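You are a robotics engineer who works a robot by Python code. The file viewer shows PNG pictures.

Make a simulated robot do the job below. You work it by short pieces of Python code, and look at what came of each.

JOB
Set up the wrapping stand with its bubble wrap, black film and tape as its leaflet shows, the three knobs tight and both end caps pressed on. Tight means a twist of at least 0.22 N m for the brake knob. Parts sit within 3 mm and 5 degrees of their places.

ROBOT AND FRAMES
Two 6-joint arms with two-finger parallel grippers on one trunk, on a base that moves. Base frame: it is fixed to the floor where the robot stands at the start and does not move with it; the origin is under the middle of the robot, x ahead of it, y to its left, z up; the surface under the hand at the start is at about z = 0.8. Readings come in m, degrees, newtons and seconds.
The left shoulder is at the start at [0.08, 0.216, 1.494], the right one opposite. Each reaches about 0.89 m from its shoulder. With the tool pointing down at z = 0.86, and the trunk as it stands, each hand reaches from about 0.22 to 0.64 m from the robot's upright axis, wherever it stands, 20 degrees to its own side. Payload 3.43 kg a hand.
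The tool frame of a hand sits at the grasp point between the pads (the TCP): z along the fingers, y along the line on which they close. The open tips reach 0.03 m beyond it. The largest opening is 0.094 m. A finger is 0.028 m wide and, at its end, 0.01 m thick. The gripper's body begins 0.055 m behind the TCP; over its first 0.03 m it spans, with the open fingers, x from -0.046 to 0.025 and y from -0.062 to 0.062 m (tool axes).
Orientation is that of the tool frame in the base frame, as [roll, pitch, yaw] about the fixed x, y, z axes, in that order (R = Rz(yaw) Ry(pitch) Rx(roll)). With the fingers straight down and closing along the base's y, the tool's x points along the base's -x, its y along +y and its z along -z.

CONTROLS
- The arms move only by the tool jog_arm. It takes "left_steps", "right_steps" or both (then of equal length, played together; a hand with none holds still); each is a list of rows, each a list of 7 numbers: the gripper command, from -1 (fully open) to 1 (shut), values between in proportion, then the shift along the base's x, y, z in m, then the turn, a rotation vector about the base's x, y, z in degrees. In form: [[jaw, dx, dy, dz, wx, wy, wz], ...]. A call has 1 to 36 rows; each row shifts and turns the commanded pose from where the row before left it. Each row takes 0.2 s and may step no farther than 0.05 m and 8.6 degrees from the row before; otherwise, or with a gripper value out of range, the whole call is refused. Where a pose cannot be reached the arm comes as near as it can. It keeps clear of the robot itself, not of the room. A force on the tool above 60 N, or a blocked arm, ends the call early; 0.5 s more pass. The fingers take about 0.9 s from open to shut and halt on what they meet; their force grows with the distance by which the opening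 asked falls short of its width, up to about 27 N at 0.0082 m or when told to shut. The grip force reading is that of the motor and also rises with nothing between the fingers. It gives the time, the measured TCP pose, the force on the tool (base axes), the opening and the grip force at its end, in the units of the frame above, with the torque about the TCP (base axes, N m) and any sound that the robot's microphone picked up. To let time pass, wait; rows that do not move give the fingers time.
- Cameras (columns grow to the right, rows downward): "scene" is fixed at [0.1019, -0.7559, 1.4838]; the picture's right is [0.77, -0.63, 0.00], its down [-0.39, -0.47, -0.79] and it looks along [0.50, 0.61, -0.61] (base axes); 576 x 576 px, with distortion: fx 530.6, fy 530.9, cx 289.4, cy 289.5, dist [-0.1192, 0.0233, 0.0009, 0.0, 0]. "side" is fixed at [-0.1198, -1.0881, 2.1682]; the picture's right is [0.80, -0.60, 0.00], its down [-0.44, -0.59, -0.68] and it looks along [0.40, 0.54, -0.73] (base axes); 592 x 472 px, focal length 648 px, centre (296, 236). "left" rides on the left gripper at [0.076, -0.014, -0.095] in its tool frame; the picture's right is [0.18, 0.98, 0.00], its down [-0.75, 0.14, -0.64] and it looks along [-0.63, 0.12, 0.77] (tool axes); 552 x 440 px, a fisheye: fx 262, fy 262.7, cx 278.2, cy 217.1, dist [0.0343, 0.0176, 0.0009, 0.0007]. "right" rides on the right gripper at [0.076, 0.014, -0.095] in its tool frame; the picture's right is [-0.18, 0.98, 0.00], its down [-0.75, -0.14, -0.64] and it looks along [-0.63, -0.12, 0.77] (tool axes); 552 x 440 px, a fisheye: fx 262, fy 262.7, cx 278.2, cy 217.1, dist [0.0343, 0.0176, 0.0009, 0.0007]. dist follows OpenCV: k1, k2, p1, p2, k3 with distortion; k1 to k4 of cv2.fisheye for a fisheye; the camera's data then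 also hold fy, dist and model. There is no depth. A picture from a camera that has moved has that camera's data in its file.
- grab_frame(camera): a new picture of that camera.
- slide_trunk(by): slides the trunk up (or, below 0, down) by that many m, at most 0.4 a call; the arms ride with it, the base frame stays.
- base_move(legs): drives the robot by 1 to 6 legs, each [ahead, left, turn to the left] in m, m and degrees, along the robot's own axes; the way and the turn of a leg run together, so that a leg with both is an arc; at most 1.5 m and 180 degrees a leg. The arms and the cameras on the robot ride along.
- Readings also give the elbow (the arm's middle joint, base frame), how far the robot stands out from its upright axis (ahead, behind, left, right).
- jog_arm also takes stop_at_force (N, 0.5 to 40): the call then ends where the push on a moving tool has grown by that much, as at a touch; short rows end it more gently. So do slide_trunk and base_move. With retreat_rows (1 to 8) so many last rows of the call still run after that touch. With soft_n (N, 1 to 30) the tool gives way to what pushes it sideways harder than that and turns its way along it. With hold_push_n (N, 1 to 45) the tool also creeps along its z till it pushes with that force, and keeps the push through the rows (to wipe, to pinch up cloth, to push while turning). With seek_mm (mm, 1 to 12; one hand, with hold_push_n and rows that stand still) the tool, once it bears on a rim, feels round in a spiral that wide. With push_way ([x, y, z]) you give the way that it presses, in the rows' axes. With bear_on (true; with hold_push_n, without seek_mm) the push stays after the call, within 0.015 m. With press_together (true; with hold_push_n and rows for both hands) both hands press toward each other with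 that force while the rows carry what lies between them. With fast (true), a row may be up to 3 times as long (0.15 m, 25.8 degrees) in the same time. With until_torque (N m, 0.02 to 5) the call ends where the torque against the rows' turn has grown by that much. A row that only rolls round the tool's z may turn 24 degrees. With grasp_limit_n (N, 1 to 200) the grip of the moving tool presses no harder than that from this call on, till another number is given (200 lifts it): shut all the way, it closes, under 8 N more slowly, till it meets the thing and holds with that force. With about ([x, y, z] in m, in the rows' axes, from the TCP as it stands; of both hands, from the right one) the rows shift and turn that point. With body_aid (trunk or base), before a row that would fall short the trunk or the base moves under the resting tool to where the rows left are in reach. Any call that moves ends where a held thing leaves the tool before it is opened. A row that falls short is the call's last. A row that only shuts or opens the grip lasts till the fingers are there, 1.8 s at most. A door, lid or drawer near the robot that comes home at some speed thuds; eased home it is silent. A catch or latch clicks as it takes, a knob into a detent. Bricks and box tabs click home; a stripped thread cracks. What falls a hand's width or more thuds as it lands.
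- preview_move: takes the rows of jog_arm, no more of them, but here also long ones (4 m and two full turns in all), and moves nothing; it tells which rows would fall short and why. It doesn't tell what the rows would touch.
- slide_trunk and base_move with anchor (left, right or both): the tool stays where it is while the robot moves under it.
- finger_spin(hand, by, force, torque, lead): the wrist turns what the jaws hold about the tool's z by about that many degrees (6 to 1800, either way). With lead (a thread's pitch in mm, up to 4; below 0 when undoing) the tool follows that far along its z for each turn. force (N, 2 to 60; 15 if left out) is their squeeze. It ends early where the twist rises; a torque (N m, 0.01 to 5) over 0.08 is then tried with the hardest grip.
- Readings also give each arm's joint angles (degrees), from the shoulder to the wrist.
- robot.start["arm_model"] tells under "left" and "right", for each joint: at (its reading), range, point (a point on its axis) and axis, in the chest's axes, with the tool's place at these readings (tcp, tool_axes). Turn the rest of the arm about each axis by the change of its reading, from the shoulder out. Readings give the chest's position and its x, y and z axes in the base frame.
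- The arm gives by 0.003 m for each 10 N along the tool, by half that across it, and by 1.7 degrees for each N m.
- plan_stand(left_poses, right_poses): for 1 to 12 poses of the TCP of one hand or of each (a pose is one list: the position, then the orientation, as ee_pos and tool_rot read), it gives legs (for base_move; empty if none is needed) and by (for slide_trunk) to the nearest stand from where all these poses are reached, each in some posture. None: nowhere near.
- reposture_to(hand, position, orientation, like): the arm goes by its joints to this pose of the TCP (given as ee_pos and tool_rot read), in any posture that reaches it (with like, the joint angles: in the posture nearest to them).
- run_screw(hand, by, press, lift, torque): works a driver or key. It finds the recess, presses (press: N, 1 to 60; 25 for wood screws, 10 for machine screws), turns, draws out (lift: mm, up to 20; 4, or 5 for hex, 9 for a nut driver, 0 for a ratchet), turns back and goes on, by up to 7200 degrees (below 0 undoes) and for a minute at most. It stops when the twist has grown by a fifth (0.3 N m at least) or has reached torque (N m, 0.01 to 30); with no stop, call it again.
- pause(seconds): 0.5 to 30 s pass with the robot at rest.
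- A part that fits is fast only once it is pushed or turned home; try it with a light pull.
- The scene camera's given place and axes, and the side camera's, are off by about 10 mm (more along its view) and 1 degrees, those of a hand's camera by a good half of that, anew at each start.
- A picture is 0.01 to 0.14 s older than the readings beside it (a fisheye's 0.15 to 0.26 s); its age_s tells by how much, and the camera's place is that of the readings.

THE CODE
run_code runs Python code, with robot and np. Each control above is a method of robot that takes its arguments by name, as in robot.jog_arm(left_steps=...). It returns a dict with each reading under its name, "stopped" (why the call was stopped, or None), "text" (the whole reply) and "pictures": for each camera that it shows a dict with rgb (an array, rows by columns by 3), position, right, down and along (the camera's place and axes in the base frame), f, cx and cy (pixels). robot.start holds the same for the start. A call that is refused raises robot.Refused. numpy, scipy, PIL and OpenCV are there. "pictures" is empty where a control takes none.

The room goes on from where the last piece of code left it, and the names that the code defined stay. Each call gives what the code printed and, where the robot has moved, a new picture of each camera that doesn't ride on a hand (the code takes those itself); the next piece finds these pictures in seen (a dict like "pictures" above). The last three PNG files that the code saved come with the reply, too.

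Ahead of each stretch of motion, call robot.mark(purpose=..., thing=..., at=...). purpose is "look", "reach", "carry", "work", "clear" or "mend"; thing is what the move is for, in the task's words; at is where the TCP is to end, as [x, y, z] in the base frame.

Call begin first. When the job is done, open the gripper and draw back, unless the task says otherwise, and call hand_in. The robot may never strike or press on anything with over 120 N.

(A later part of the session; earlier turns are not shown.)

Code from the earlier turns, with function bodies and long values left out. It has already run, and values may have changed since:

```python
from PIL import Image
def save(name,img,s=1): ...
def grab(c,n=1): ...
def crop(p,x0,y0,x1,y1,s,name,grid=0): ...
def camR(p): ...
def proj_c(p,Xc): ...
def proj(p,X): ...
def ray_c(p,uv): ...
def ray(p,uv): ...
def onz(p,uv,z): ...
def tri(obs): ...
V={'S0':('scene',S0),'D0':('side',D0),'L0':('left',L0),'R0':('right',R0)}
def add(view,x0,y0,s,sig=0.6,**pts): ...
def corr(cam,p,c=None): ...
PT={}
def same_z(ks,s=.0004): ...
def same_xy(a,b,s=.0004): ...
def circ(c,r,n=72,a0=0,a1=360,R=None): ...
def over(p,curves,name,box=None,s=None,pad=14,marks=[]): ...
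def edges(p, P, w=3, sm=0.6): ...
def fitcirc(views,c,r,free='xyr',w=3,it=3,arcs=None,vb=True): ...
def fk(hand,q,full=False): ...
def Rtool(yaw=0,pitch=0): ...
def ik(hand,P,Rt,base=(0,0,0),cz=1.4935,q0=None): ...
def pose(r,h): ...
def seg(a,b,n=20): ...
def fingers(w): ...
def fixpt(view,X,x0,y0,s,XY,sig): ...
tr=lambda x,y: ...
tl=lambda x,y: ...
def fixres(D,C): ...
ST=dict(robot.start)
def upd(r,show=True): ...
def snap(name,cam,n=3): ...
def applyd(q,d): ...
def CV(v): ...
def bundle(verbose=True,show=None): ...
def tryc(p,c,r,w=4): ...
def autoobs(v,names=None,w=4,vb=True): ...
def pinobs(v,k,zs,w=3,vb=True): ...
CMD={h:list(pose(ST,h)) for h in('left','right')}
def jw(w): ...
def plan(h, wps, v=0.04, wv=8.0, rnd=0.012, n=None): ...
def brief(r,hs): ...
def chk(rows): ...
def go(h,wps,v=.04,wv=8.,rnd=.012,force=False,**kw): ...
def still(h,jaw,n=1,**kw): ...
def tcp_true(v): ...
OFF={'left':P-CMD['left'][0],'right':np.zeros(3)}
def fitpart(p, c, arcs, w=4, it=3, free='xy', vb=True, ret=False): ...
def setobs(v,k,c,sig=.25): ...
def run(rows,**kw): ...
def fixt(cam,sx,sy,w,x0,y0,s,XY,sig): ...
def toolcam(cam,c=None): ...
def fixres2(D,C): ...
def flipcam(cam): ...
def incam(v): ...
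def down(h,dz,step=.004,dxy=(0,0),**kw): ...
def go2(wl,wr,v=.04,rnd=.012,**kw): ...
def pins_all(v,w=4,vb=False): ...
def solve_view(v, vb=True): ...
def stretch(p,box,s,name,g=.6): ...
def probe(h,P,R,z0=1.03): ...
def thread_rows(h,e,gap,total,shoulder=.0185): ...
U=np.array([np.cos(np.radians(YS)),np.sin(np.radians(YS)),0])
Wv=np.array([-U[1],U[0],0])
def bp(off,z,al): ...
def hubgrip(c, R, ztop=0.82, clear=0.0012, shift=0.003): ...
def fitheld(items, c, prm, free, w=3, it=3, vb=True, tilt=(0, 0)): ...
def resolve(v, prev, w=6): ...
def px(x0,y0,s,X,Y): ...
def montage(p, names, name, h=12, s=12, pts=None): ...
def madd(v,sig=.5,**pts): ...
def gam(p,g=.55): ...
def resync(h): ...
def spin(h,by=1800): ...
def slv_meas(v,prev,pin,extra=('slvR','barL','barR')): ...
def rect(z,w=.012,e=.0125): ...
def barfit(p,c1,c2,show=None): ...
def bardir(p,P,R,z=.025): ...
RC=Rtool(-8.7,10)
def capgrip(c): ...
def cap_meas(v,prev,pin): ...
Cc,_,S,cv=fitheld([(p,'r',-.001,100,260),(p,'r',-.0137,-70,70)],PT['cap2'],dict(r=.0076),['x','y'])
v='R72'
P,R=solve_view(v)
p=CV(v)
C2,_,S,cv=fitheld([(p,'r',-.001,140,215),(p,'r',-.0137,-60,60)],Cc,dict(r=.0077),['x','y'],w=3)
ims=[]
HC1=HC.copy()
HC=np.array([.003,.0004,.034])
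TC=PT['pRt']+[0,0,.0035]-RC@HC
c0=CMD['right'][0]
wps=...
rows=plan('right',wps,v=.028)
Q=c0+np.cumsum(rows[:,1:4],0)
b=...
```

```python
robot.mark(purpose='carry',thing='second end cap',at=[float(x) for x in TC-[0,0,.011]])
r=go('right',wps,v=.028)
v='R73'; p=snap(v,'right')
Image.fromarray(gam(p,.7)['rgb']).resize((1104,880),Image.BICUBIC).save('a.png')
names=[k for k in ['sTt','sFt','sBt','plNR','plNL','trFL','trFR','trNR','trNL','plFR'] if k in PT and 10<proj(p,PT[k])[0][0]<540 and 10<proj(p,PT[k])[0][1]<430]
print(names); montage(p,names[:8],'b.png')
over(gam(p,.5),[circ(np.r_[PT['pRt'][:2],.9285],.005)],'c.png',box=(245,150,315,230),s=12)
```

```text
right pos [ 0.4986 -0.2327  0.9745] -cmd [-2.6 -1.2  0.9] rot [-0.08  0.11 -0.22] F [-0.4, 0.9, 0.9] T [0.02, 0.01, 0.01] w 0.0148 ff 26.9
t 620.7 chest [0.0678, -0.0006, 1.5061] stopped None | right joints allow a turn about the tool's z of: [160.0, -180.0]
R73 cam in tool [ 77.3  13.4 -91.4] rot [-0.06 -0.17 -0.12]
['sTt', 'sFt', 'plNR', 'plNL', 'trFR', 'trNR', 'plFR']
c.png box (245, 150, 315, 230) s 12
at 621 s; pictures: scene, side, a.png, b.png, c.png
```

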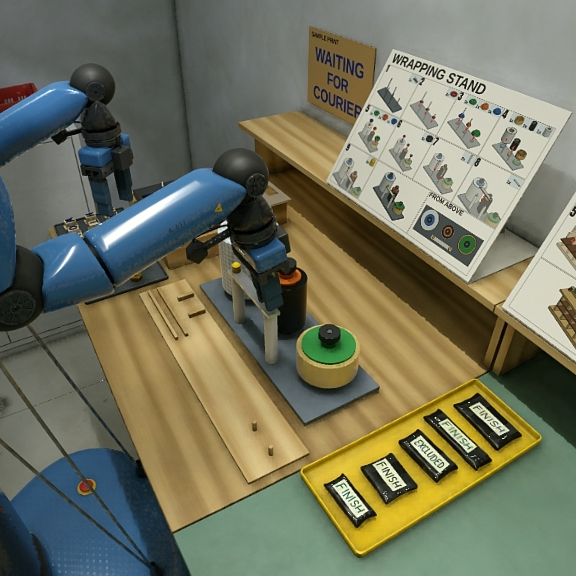

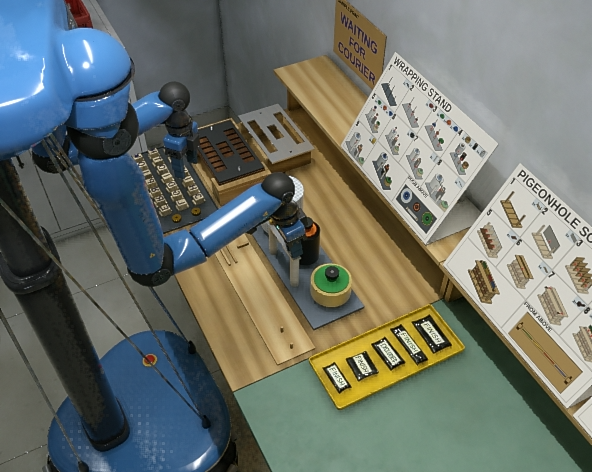

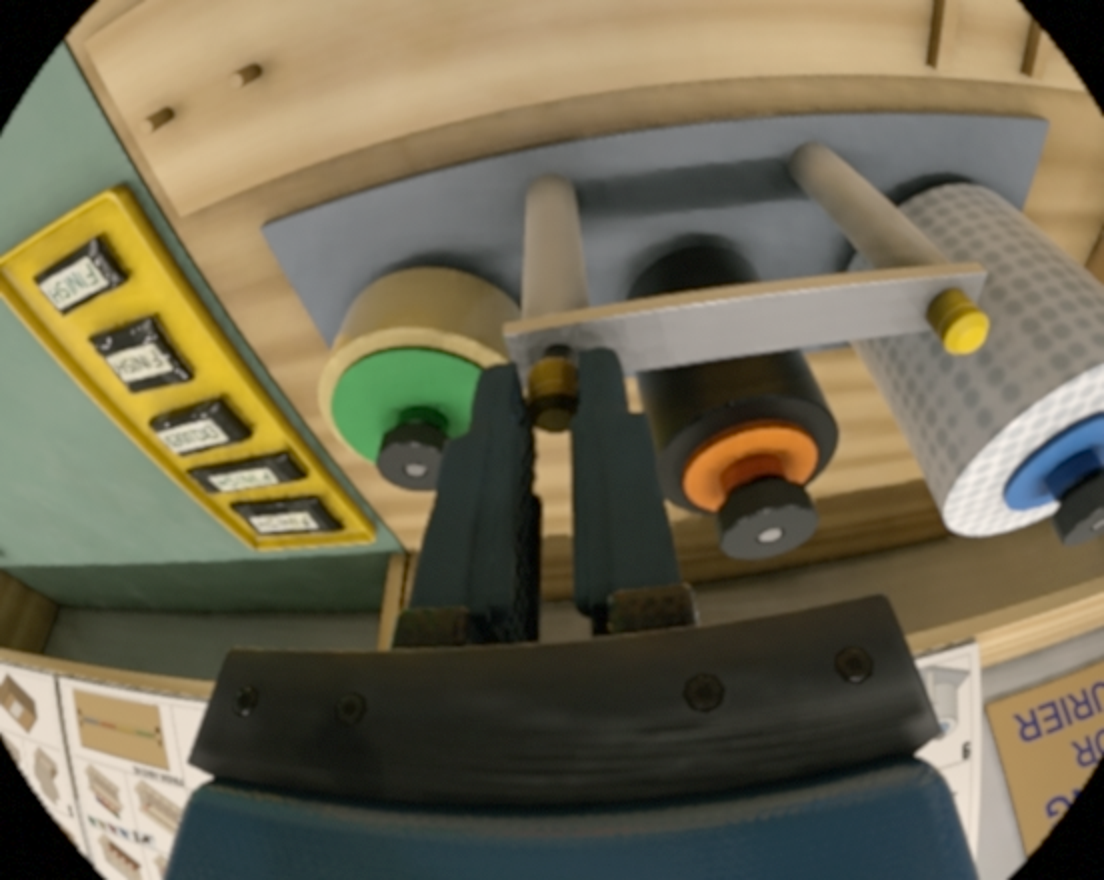

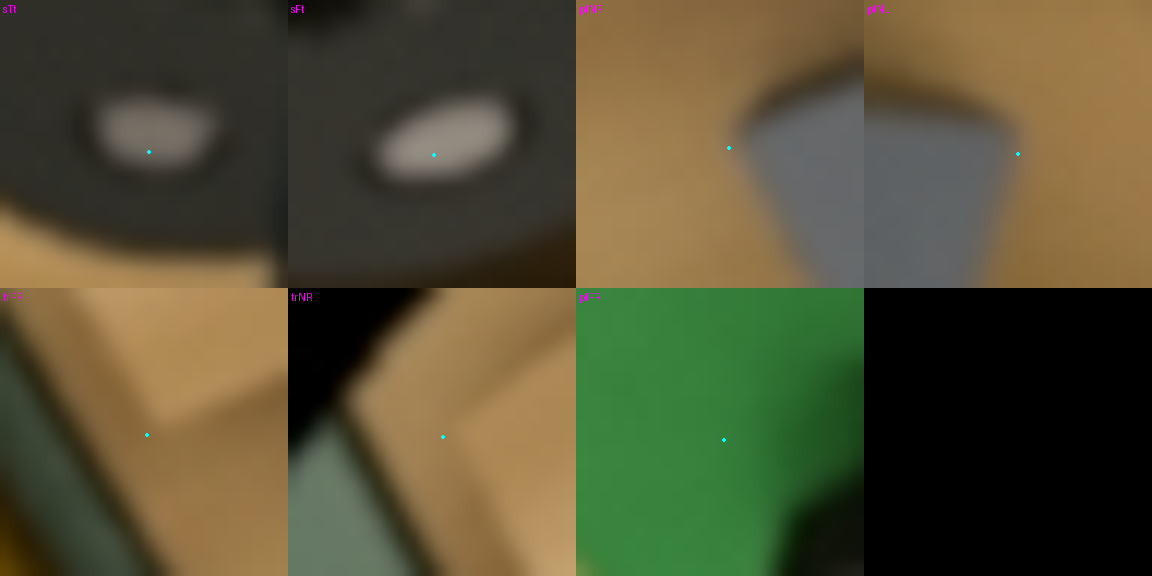

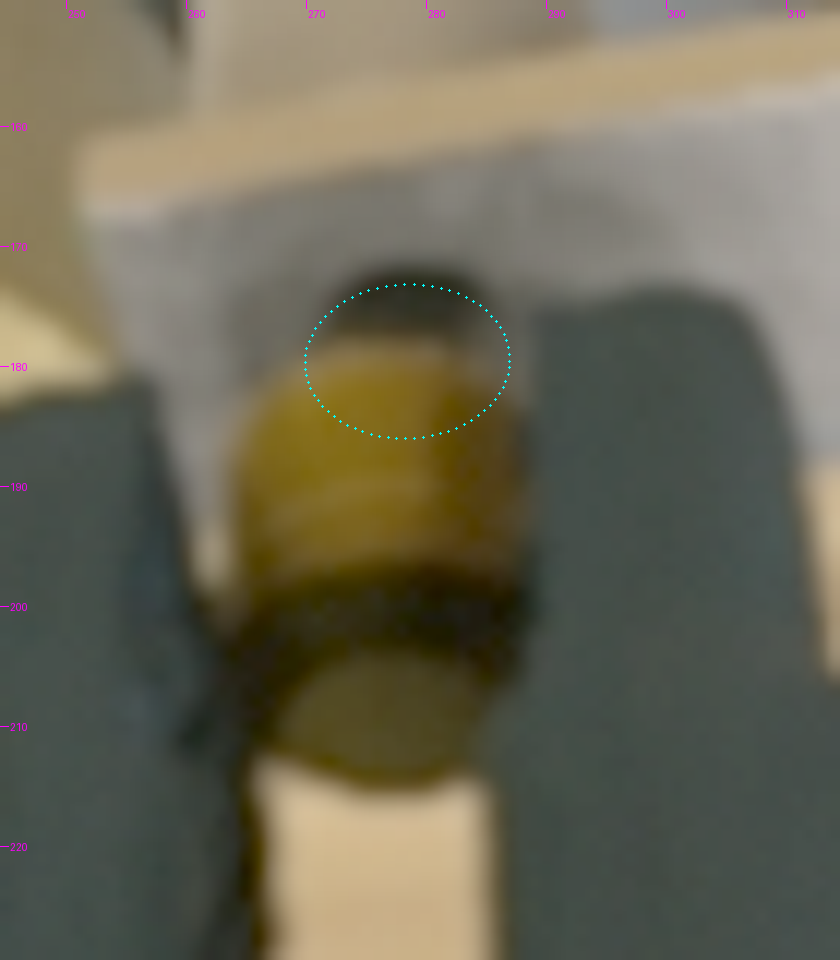

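```python
madd(v,sig=.5,sTt=(154,132),sFt=(445,138),plNR=(738,135),plNL=(1022,128),trFR=(163,431),trNR=(449,426))
P,R=solve_view(v); p=CV(v)
b0=P+R@HC; print('geo e',np.round((b0-PT['pRt'])*1e3,1))
Cf,_,S,cv=fitheld([(p,'r',.0127,140,215),(p,'r',0,-60,60)],b0,dict(r=.0078),['x','y'],w=3); print('fit e',np.round((Cf-PT['pRt'])*1e3,1))
over(gam(p,.5),cv+[circ(np.r_[PT['pRt'][:2],.9285],.005)],'a.png',box=(245,150,315,230),s=12)
for k in ['R66','R67','R68','R69']:
    Pk,Rk=tcp_true(k); print(k,'geo e',np.round((Pk+Rk@HC1-PT['pLt'])*1e3,1), 'reading',V[k][1]['ee'][0])
q=CV('R66'); over(gam(q,.5),[circ(np.r_[PT['pLt'][:2],.9285],.005)],'b.png',box=(245,150,315,230),s=12)
```

```text
R73 n 6 0 rms 0.76 sd [0.46 0.39 0.3 ] tcp [ 0.4985 -0.235   0.9729] off [-2.7 -3.5 -0.7] rot [-0.11 -0.1  -0.21]
geo e [-0.8 -1.6  1.3]
c [ 0.5011 -0.2349  0.9389] tilt [0. 0.] {'r': 7.8} 17:-0.22/0.23 27:-0.19/0.78
fit e [-1.3 -1.4  1.3]
a.png box (245, 150, 315, 230) s 12
R66 geo e [-0.2 -1.2  3.6] reading [ 0.5177 -0.111   0.9744]
R67 geo e [-0.5 -0.3 -7.4] reading [ 0.5172 -0.1098  0.9627]
R68 geo e [-0.4 -0.2 -9.3] reading [ 0.518  -0.1092  0.9605]
R69 geo e [ 0.2 -0.4 -8.6] reading [ 0.5169 -0.1098  0.9617]
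b.png box (245, 150, 315, 230) s 12
at 621 s; pictures: a.png, b.png
```

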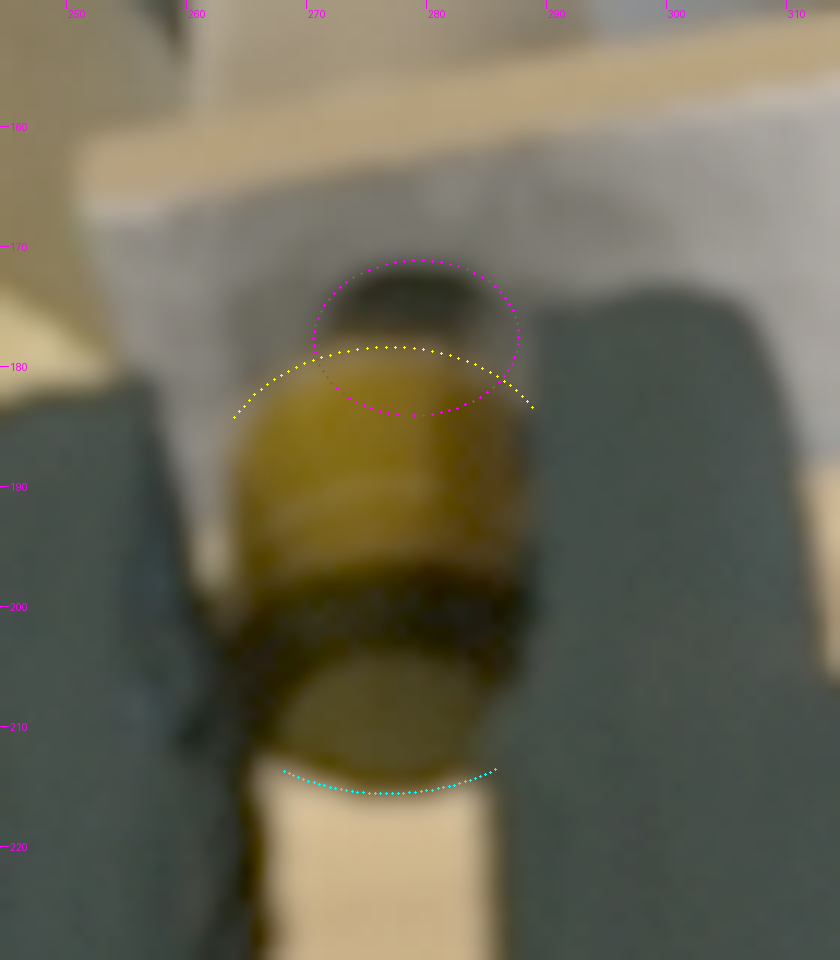

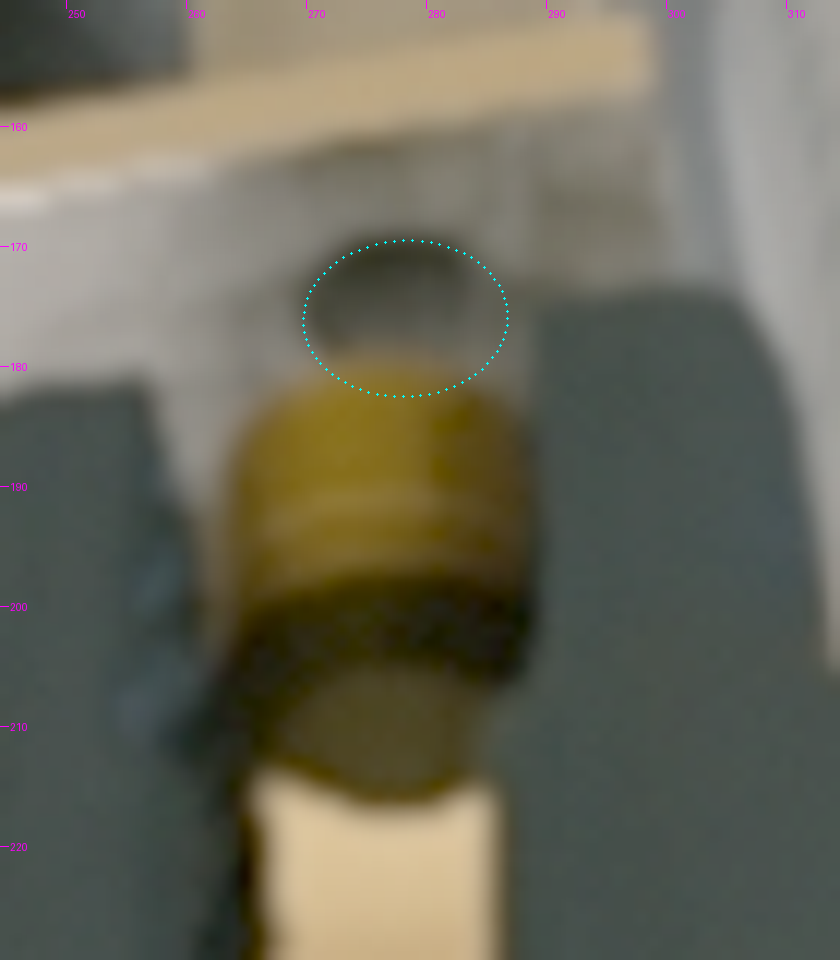

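```python
rows=np.zeros((11,7)); rows[:,0]=1
rows[0,1:4]=[.0008,.0014,0]; rows[1,3]=-.0006; rows[2:,3]=-.0012
r=run({'right':rows},stop_at_force=3)
p,P,R=cap_meas('R74','R73','pRt')
```

```text
right pos [ 0.4995 -0.232   0.966 ] -cmd [-2.5 -1.9 -0.7] rot [-0.18  0.13 -0.13] F [0.5, -0.3, 1.2] T [-0.01, -0.01, -0.01] w 0.0148 ff 27.2
t 623.6 chest [0.0682, -0.0006, 1.5061] stopped stopped in row 11 (right hand): the force on the tool changed by as much as was asked; the commanded pose now lies on the row's line, as far along as the tool got | right joints allow a turn about the tool's z of: [160.0, -180.0] / stopped in row 11 (right hand): the force on the tool changed by as much as was asked; the commanded pose now lies on the row's line, as far along as the tool got
R74 cam in tool [ 77.3  13.7 -93.3] rot [-0.07 -0.06  0.  ]
R74 sTt [-0.7  0.7] 0.99 | sFt [0.5 1. ] 0.99 | plNR [-1.2  0.3] 1.00 | plNL [ 0.9 -0.7] 1.00 | trFR [-1.1  0.3] 1.00 | trNR [0.  3.5] 0.94
R74 n 6 0 rms 1.67 sd [0.48 0.45 0.34] tcp [ 0.4988 -0.233   0.9646] off [-3.2 -2.9 -2.2] rot [-0.13  0.1  -0.33]
geo e [-0.7  0.4 -7.1]
c [ 0.5014 -0.2334  0.9306] tilt [0. 0.] {'r': 7.8} 18:0.00/0.33 22:-0.02/0.35
fit e [-1.   0.2 -7.1]
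a.png box (245, 150, 315, 230) s 12
at 624 s; pictures: scene, side, a.png
```

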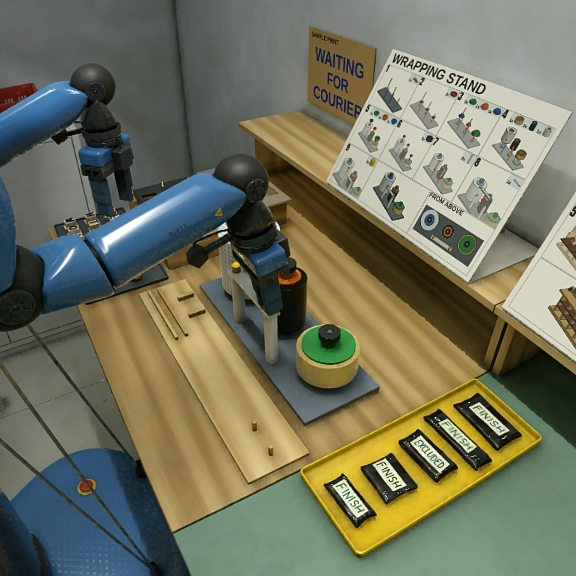

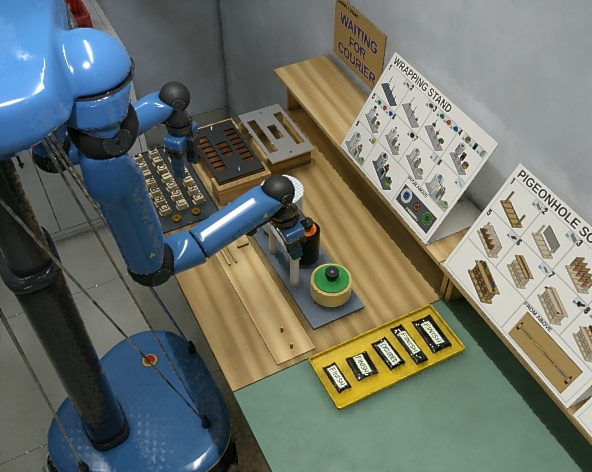

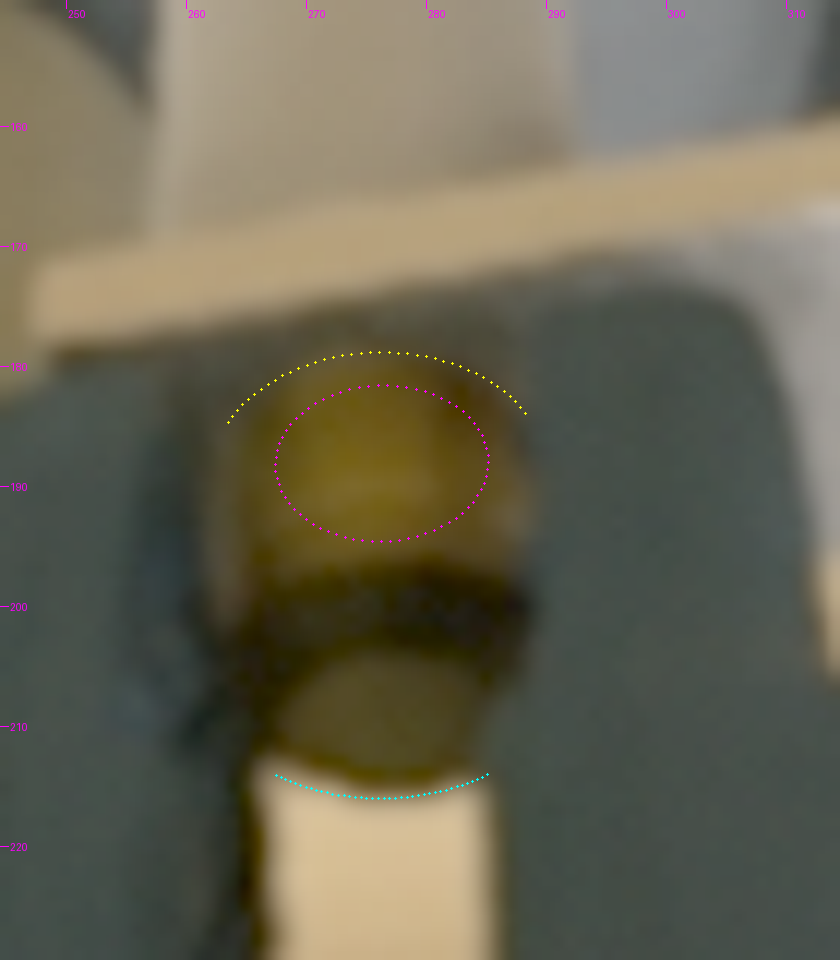

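```python
robot.mark(purpose='work',thing='second end cap',at=[.4995,-.232,.963])
r=run({'right':[[1,0,0,0,0,0,0]]*8},hold_push_n=22,push_way=[0,0,-1])
print(r['text'][-700:])
p,P,R=cap_meas('R75','R74','pRt')
```

```text
right pos [ 0.499  -0.2316  0.9621] -cmd [-3.  -1.5 -4.6] rot [-0.29 -0.56 -0.04] F [-2.8, -1.2, 20.2] T [-0.05, 0.0, 0.05] w 0.0146 ff 26.9
t 625.4 chest [0.0655, -0.0006, 1.5064] stopped None | right joints allow a turn about the tool's z of: [160.0, -180.0] / heard: snap
.1172, 0.22, 1.143]
right_ee_pos: [0.499, -0.2316, 0.9621]
right_tool_rot: [-179.8, 10.6, 171.3]
right_ft_force: [-2.8, -1.2, 20.2]
right_mean force: [-2.18, -1.31, 17.86]
right_ft_torque: [-0.05, 0.0, 0.05]
right_grip_width: 0.0146
right_finger_force: 26.9
right_joint angles: [-5.6, -2.8, 0.0, 103.1, -1.7, -90.0, 8.3]
right_elbow: [0.1434, -0.2222, 1.1402]
right joints allow a turn about the tool's z of: [160.0, -180.0]
trunk travel left (down, up): [-0.837, 0.003]
robot x, y, heading: [0.0698, -0.0001, -6.2]
stands out: [0.487, 0.392, 0.319, 0.321]
chest position: [0.0655, -0.0006, 1.5064]
chest axes: [[0.9945, -0.1047, 0.002], [0.1047, 0.9945, -0.0004], [-0.0019, 0.0006, 1.0]]
heard: snap
R75 cam in tool [ 75.4  13.8 -93.7] rot [-0.08  0.06  0.11]
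R75 sTt [ 0.6 -0. ] 0.99 | sFt [-0.5 -0.3] 0.99 | plNR [1.  0.6] 1.00 | plNL [-0.1 -0. ] 1.00 | trFR [1.5 0.5] 1.00 | trNR [3.1 3.5] 0.98
R75 n 6 0 rms 3.22 sd [0.49 0.45 0.37] tcp [ 0.4989 -0.2329  0.9626] off [-3.3 -4.2 -1.7] rot [-0.28 -0.42 -0.31]
geo e [-0.2  0.4 -9.1]
c [ 0.5032 -0.2334  0.9286] tilt [0. 0.] {'r': 7.8} 17:-0.49/0.34 23:-0.20/0.24
fit e [ 0.8  0.2 -9.1]
a.png box (245, 150, 315, 230) s 12
at 625 s; pictures: scene, side, a.png
```

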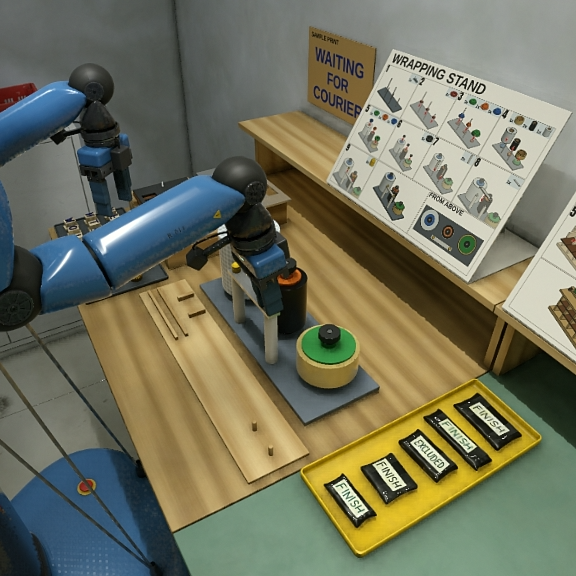

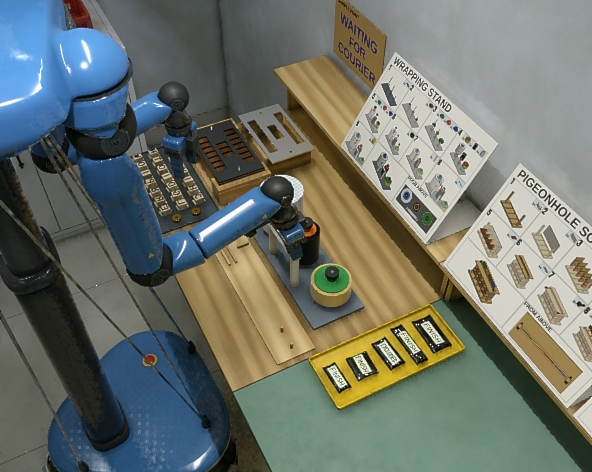

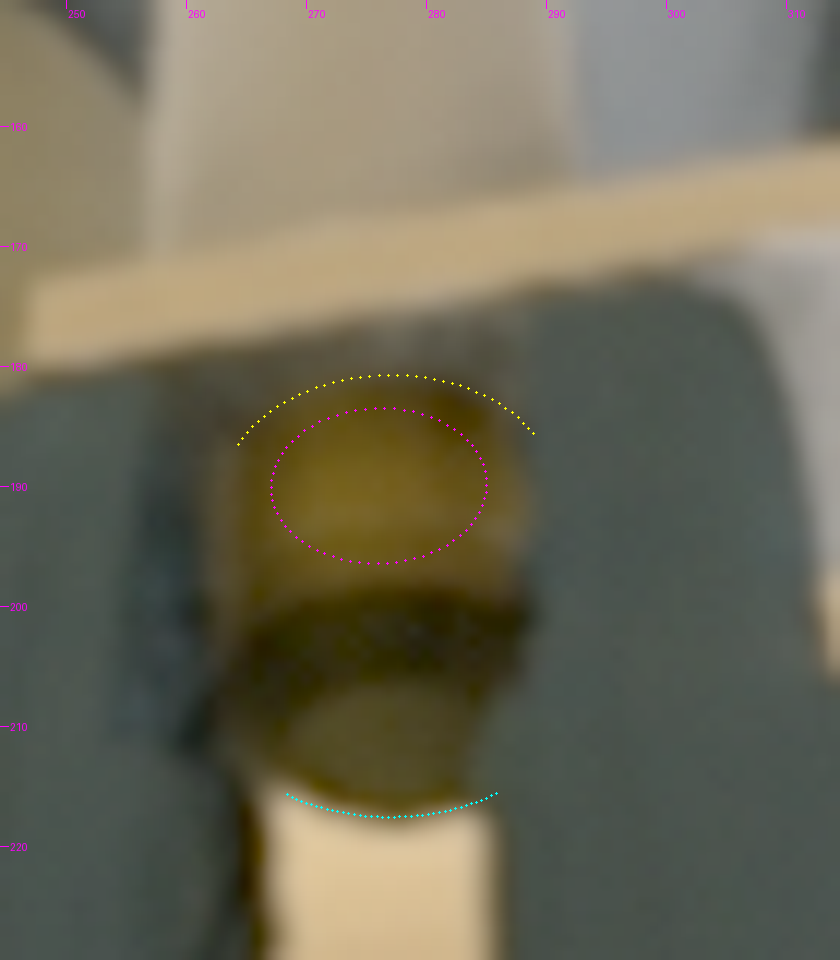

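```python
rows=[[1,0,0,dz,0,0,0] for dz in (.003,.003,.0025,.0018,.001,0,0,0)]
r=run({'right':rows})
print(r['right_mean force'] if 'right_mean force' in r else r['text'])
```

```text
right pos [ 0.4993 -0.2327  0.963 ] -cmd [ -2.9  -4.  -12.6] rot [-0.08  0.11 -0.22] F [-1.4, 0.6, -5.5] T [-0.01, 0.03, 0.01] w 0.0148 ff 26.9
t 627.1 chest [0.0685, -0.0016, 1.5054] stopped None | right joints allow a turn about the tool's z of: [160.0, -180.0]
[-0.72, 0.65, -5.21]
at 627 s; pictures: scene, side
```

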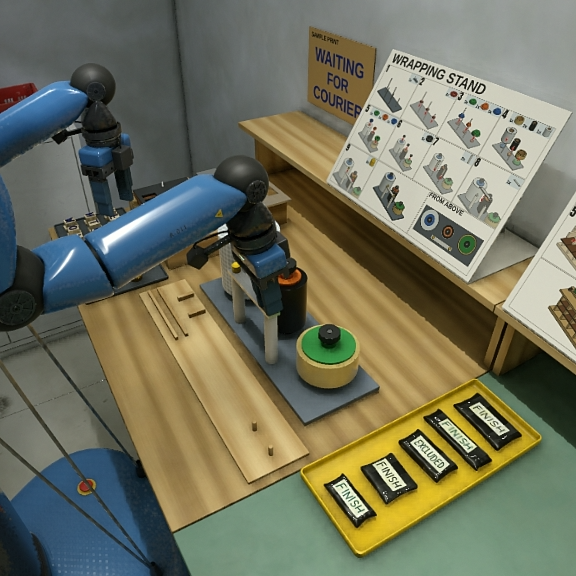

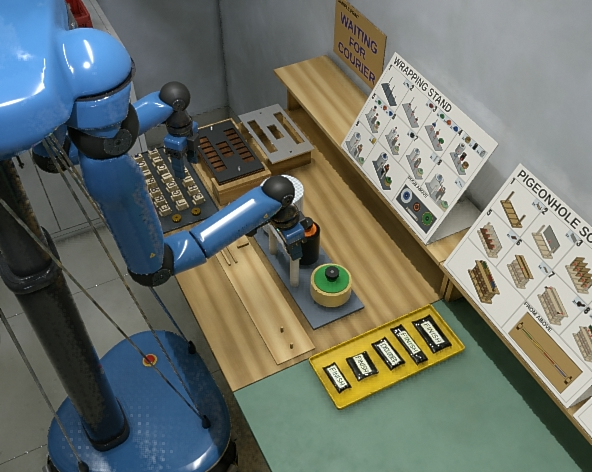

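```python
E=np.array([.375,-.215,1.03])
robot.mark(purpose='clear',thing='second end cap',at=E.tolist())
r=run({'right':[[jw(.028),0,0,0,0,0,0]]})
resync('right'); c0=CMD['right'][0].copy(); print(c0,ST['right_grip_width'])
wps=[(c0+[-.002,0,.032],RC,jw(.032)),(c0+[-.035,.005,.058],RC,jw(.05)),(E,RC,-1)]
r=go('right',wps,v=.03)
p=snap('R76','right'); pl=snap('L59','left'); ps=snap('S41','scene'); pd=snap('D41','side')
Image.fromarray(gam(p,.8)['rgb']).resize((1104,880),Image.BICUBIC).save('a.png')
Image.fromarray(ps['rgb'][190:440,180:400]).resize((1100,1250),Image.BICUBIC).save('b.png')
Image.fromarray(gam(pl,.8)['rgb']).resize((1104,880),Image.BICUBIC).save('c.png')
```

```text
right pos [ 0.4997 -0.2327  0.9628] -cmd [ -2.5  -4.  -12.8] rot [-0.1   0.02 -0.22] F [0.5, 0.1, 0.2] T [0.03, 0.01, 0.02] w 0.0274 ff 0.0
t 628.3 chest [0.0682, -0.0015, 1.5054] stopped None | right joints allow a turn about the tool's z of: [160.0, -180.0]
[ 0.503  -0.2285  0.9645] 0.0274
right pos [ 0.3705 -0.2194  1.0304] -cmd [-4.5 -4.4  0.4] rot [-0.07 -0.49  0.3 ] F [0.7, 0.2, 0.5] T [0.0, 0.03, -0.05] w 0.0943 ff 0.1
t 630.3 chest [0.068, -0.0016, 1.5054] stopped None | right joints allow a turn about the tool's z of: [160.0, -180.0]
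R76 cam in tool [ 77.7  14.6 -93.5] rot [0.03 0.09 0.04]
L59 cam in tool [ 76.4 -13.6 -94. ] rot [ 0.18 -0.09  0.01]
at 630 s; pictures: scene, side, a.png, b.png, c.png
```

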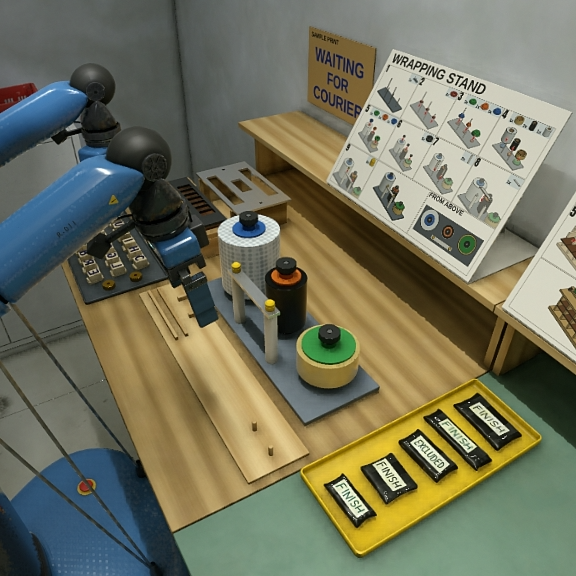

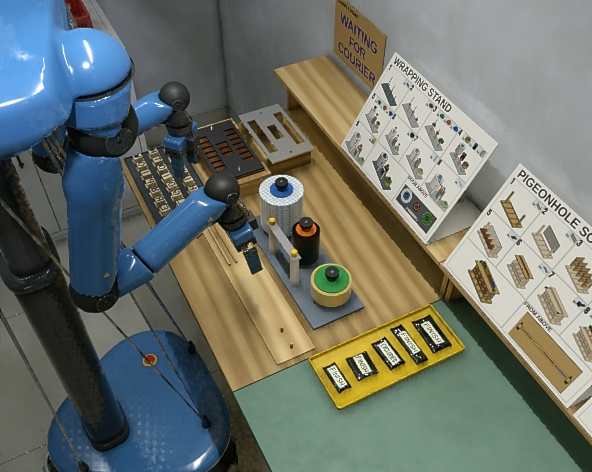

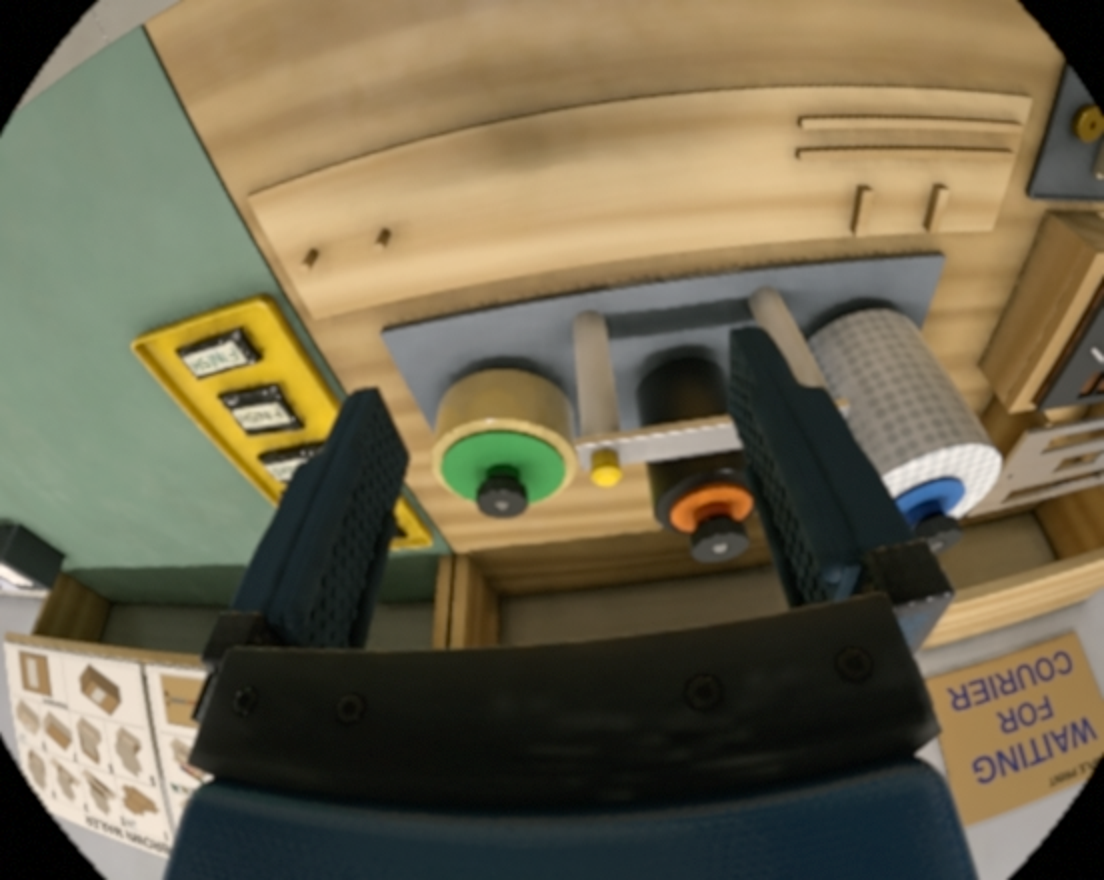

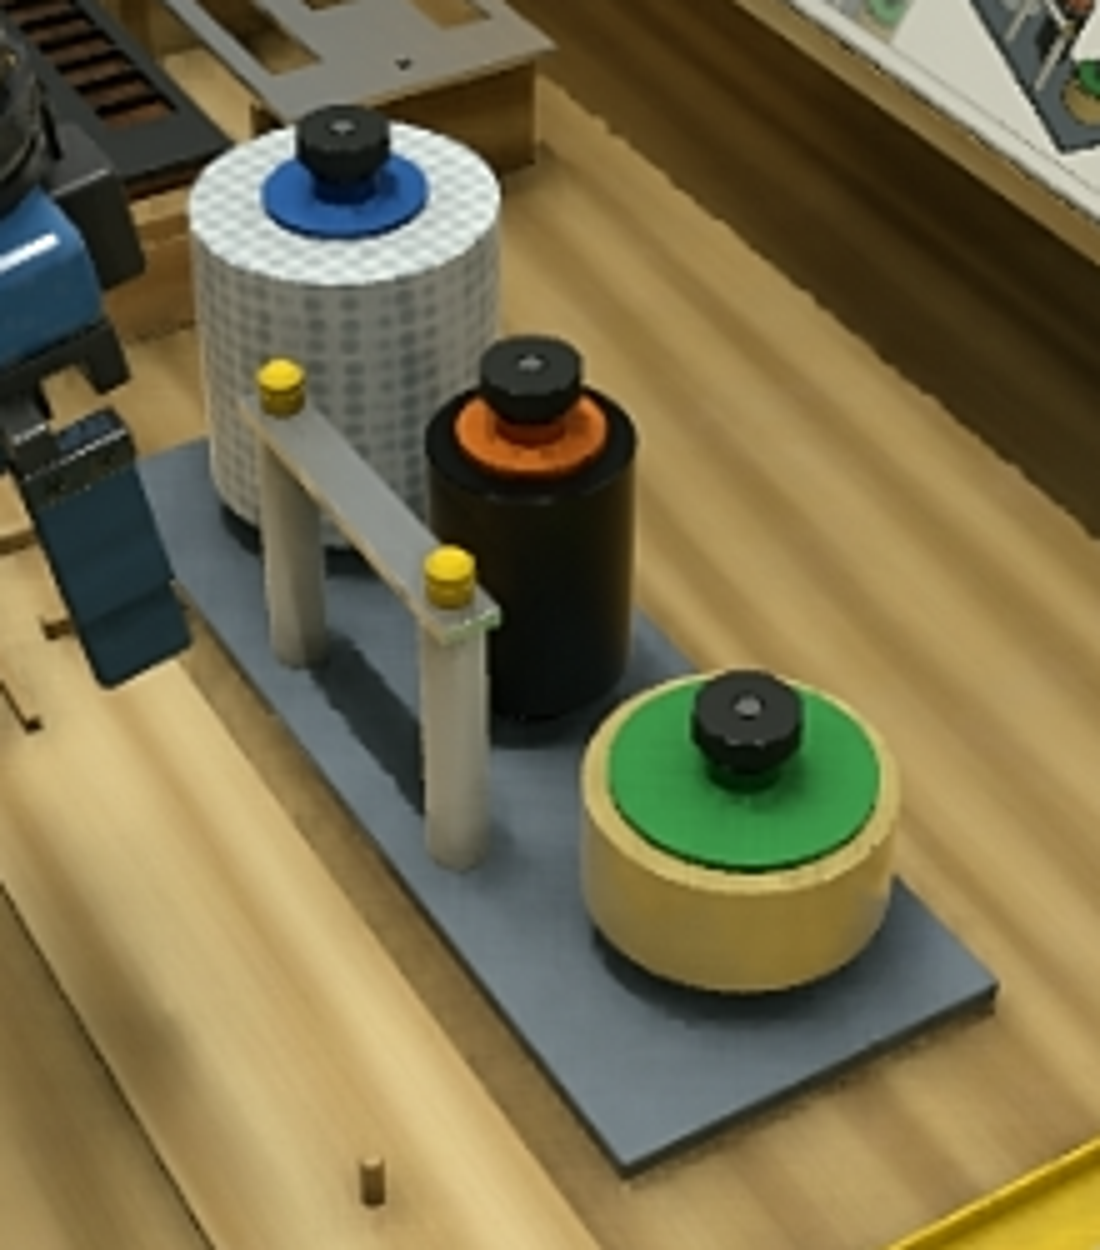

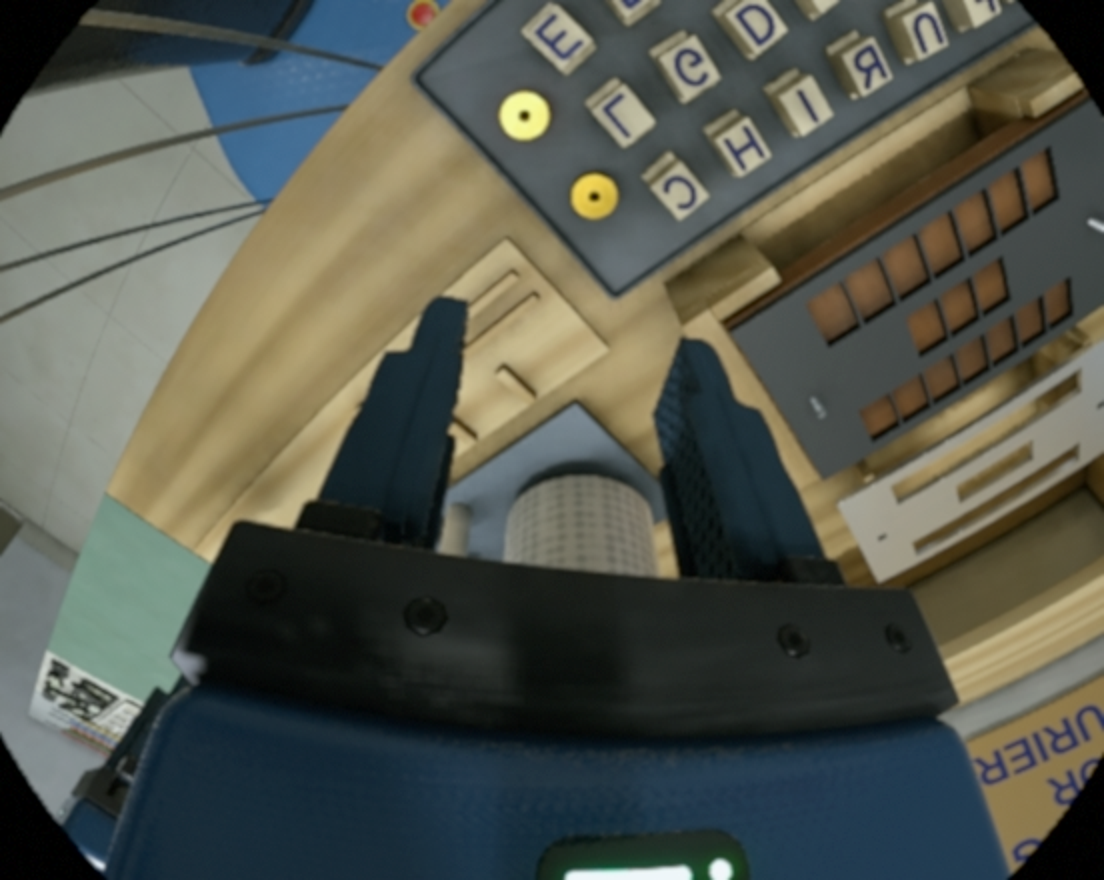

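```python
import cv2
ps=snap('S42','scene',n=8) 
a=ps['rgb']
src=np.float32([[395,49],[572,111],[468,283],[327,181]]); dst=np.float32([[0,0],[1400,0],[1400,1200],[0,1200]])
Image.fromarray(cv2.warpPerspective(a,cv2.getPerspectiveTransform(src,dst),(1400,1200),flags=cv2.INTER_CUBIC)).save('a.png')
s0=robot.start['pictures']['scene']['rgb']
Image.fromarray(np.hstack([s0,a])).resize((1728,864),Image.BICUBIC).save('b.png')
cv=[circ(np.r_[PT[k][:2],z],.0078) for k in('pRt','pLt') for z in(.9285,.9412)]
over(ps,cv,'c.png',box=(220,250,290,325),s=14)
```

```text
c.png box (220, 250, 290, 325) s 14
at 630 s; pictures: a.png, b.png, c.png
```

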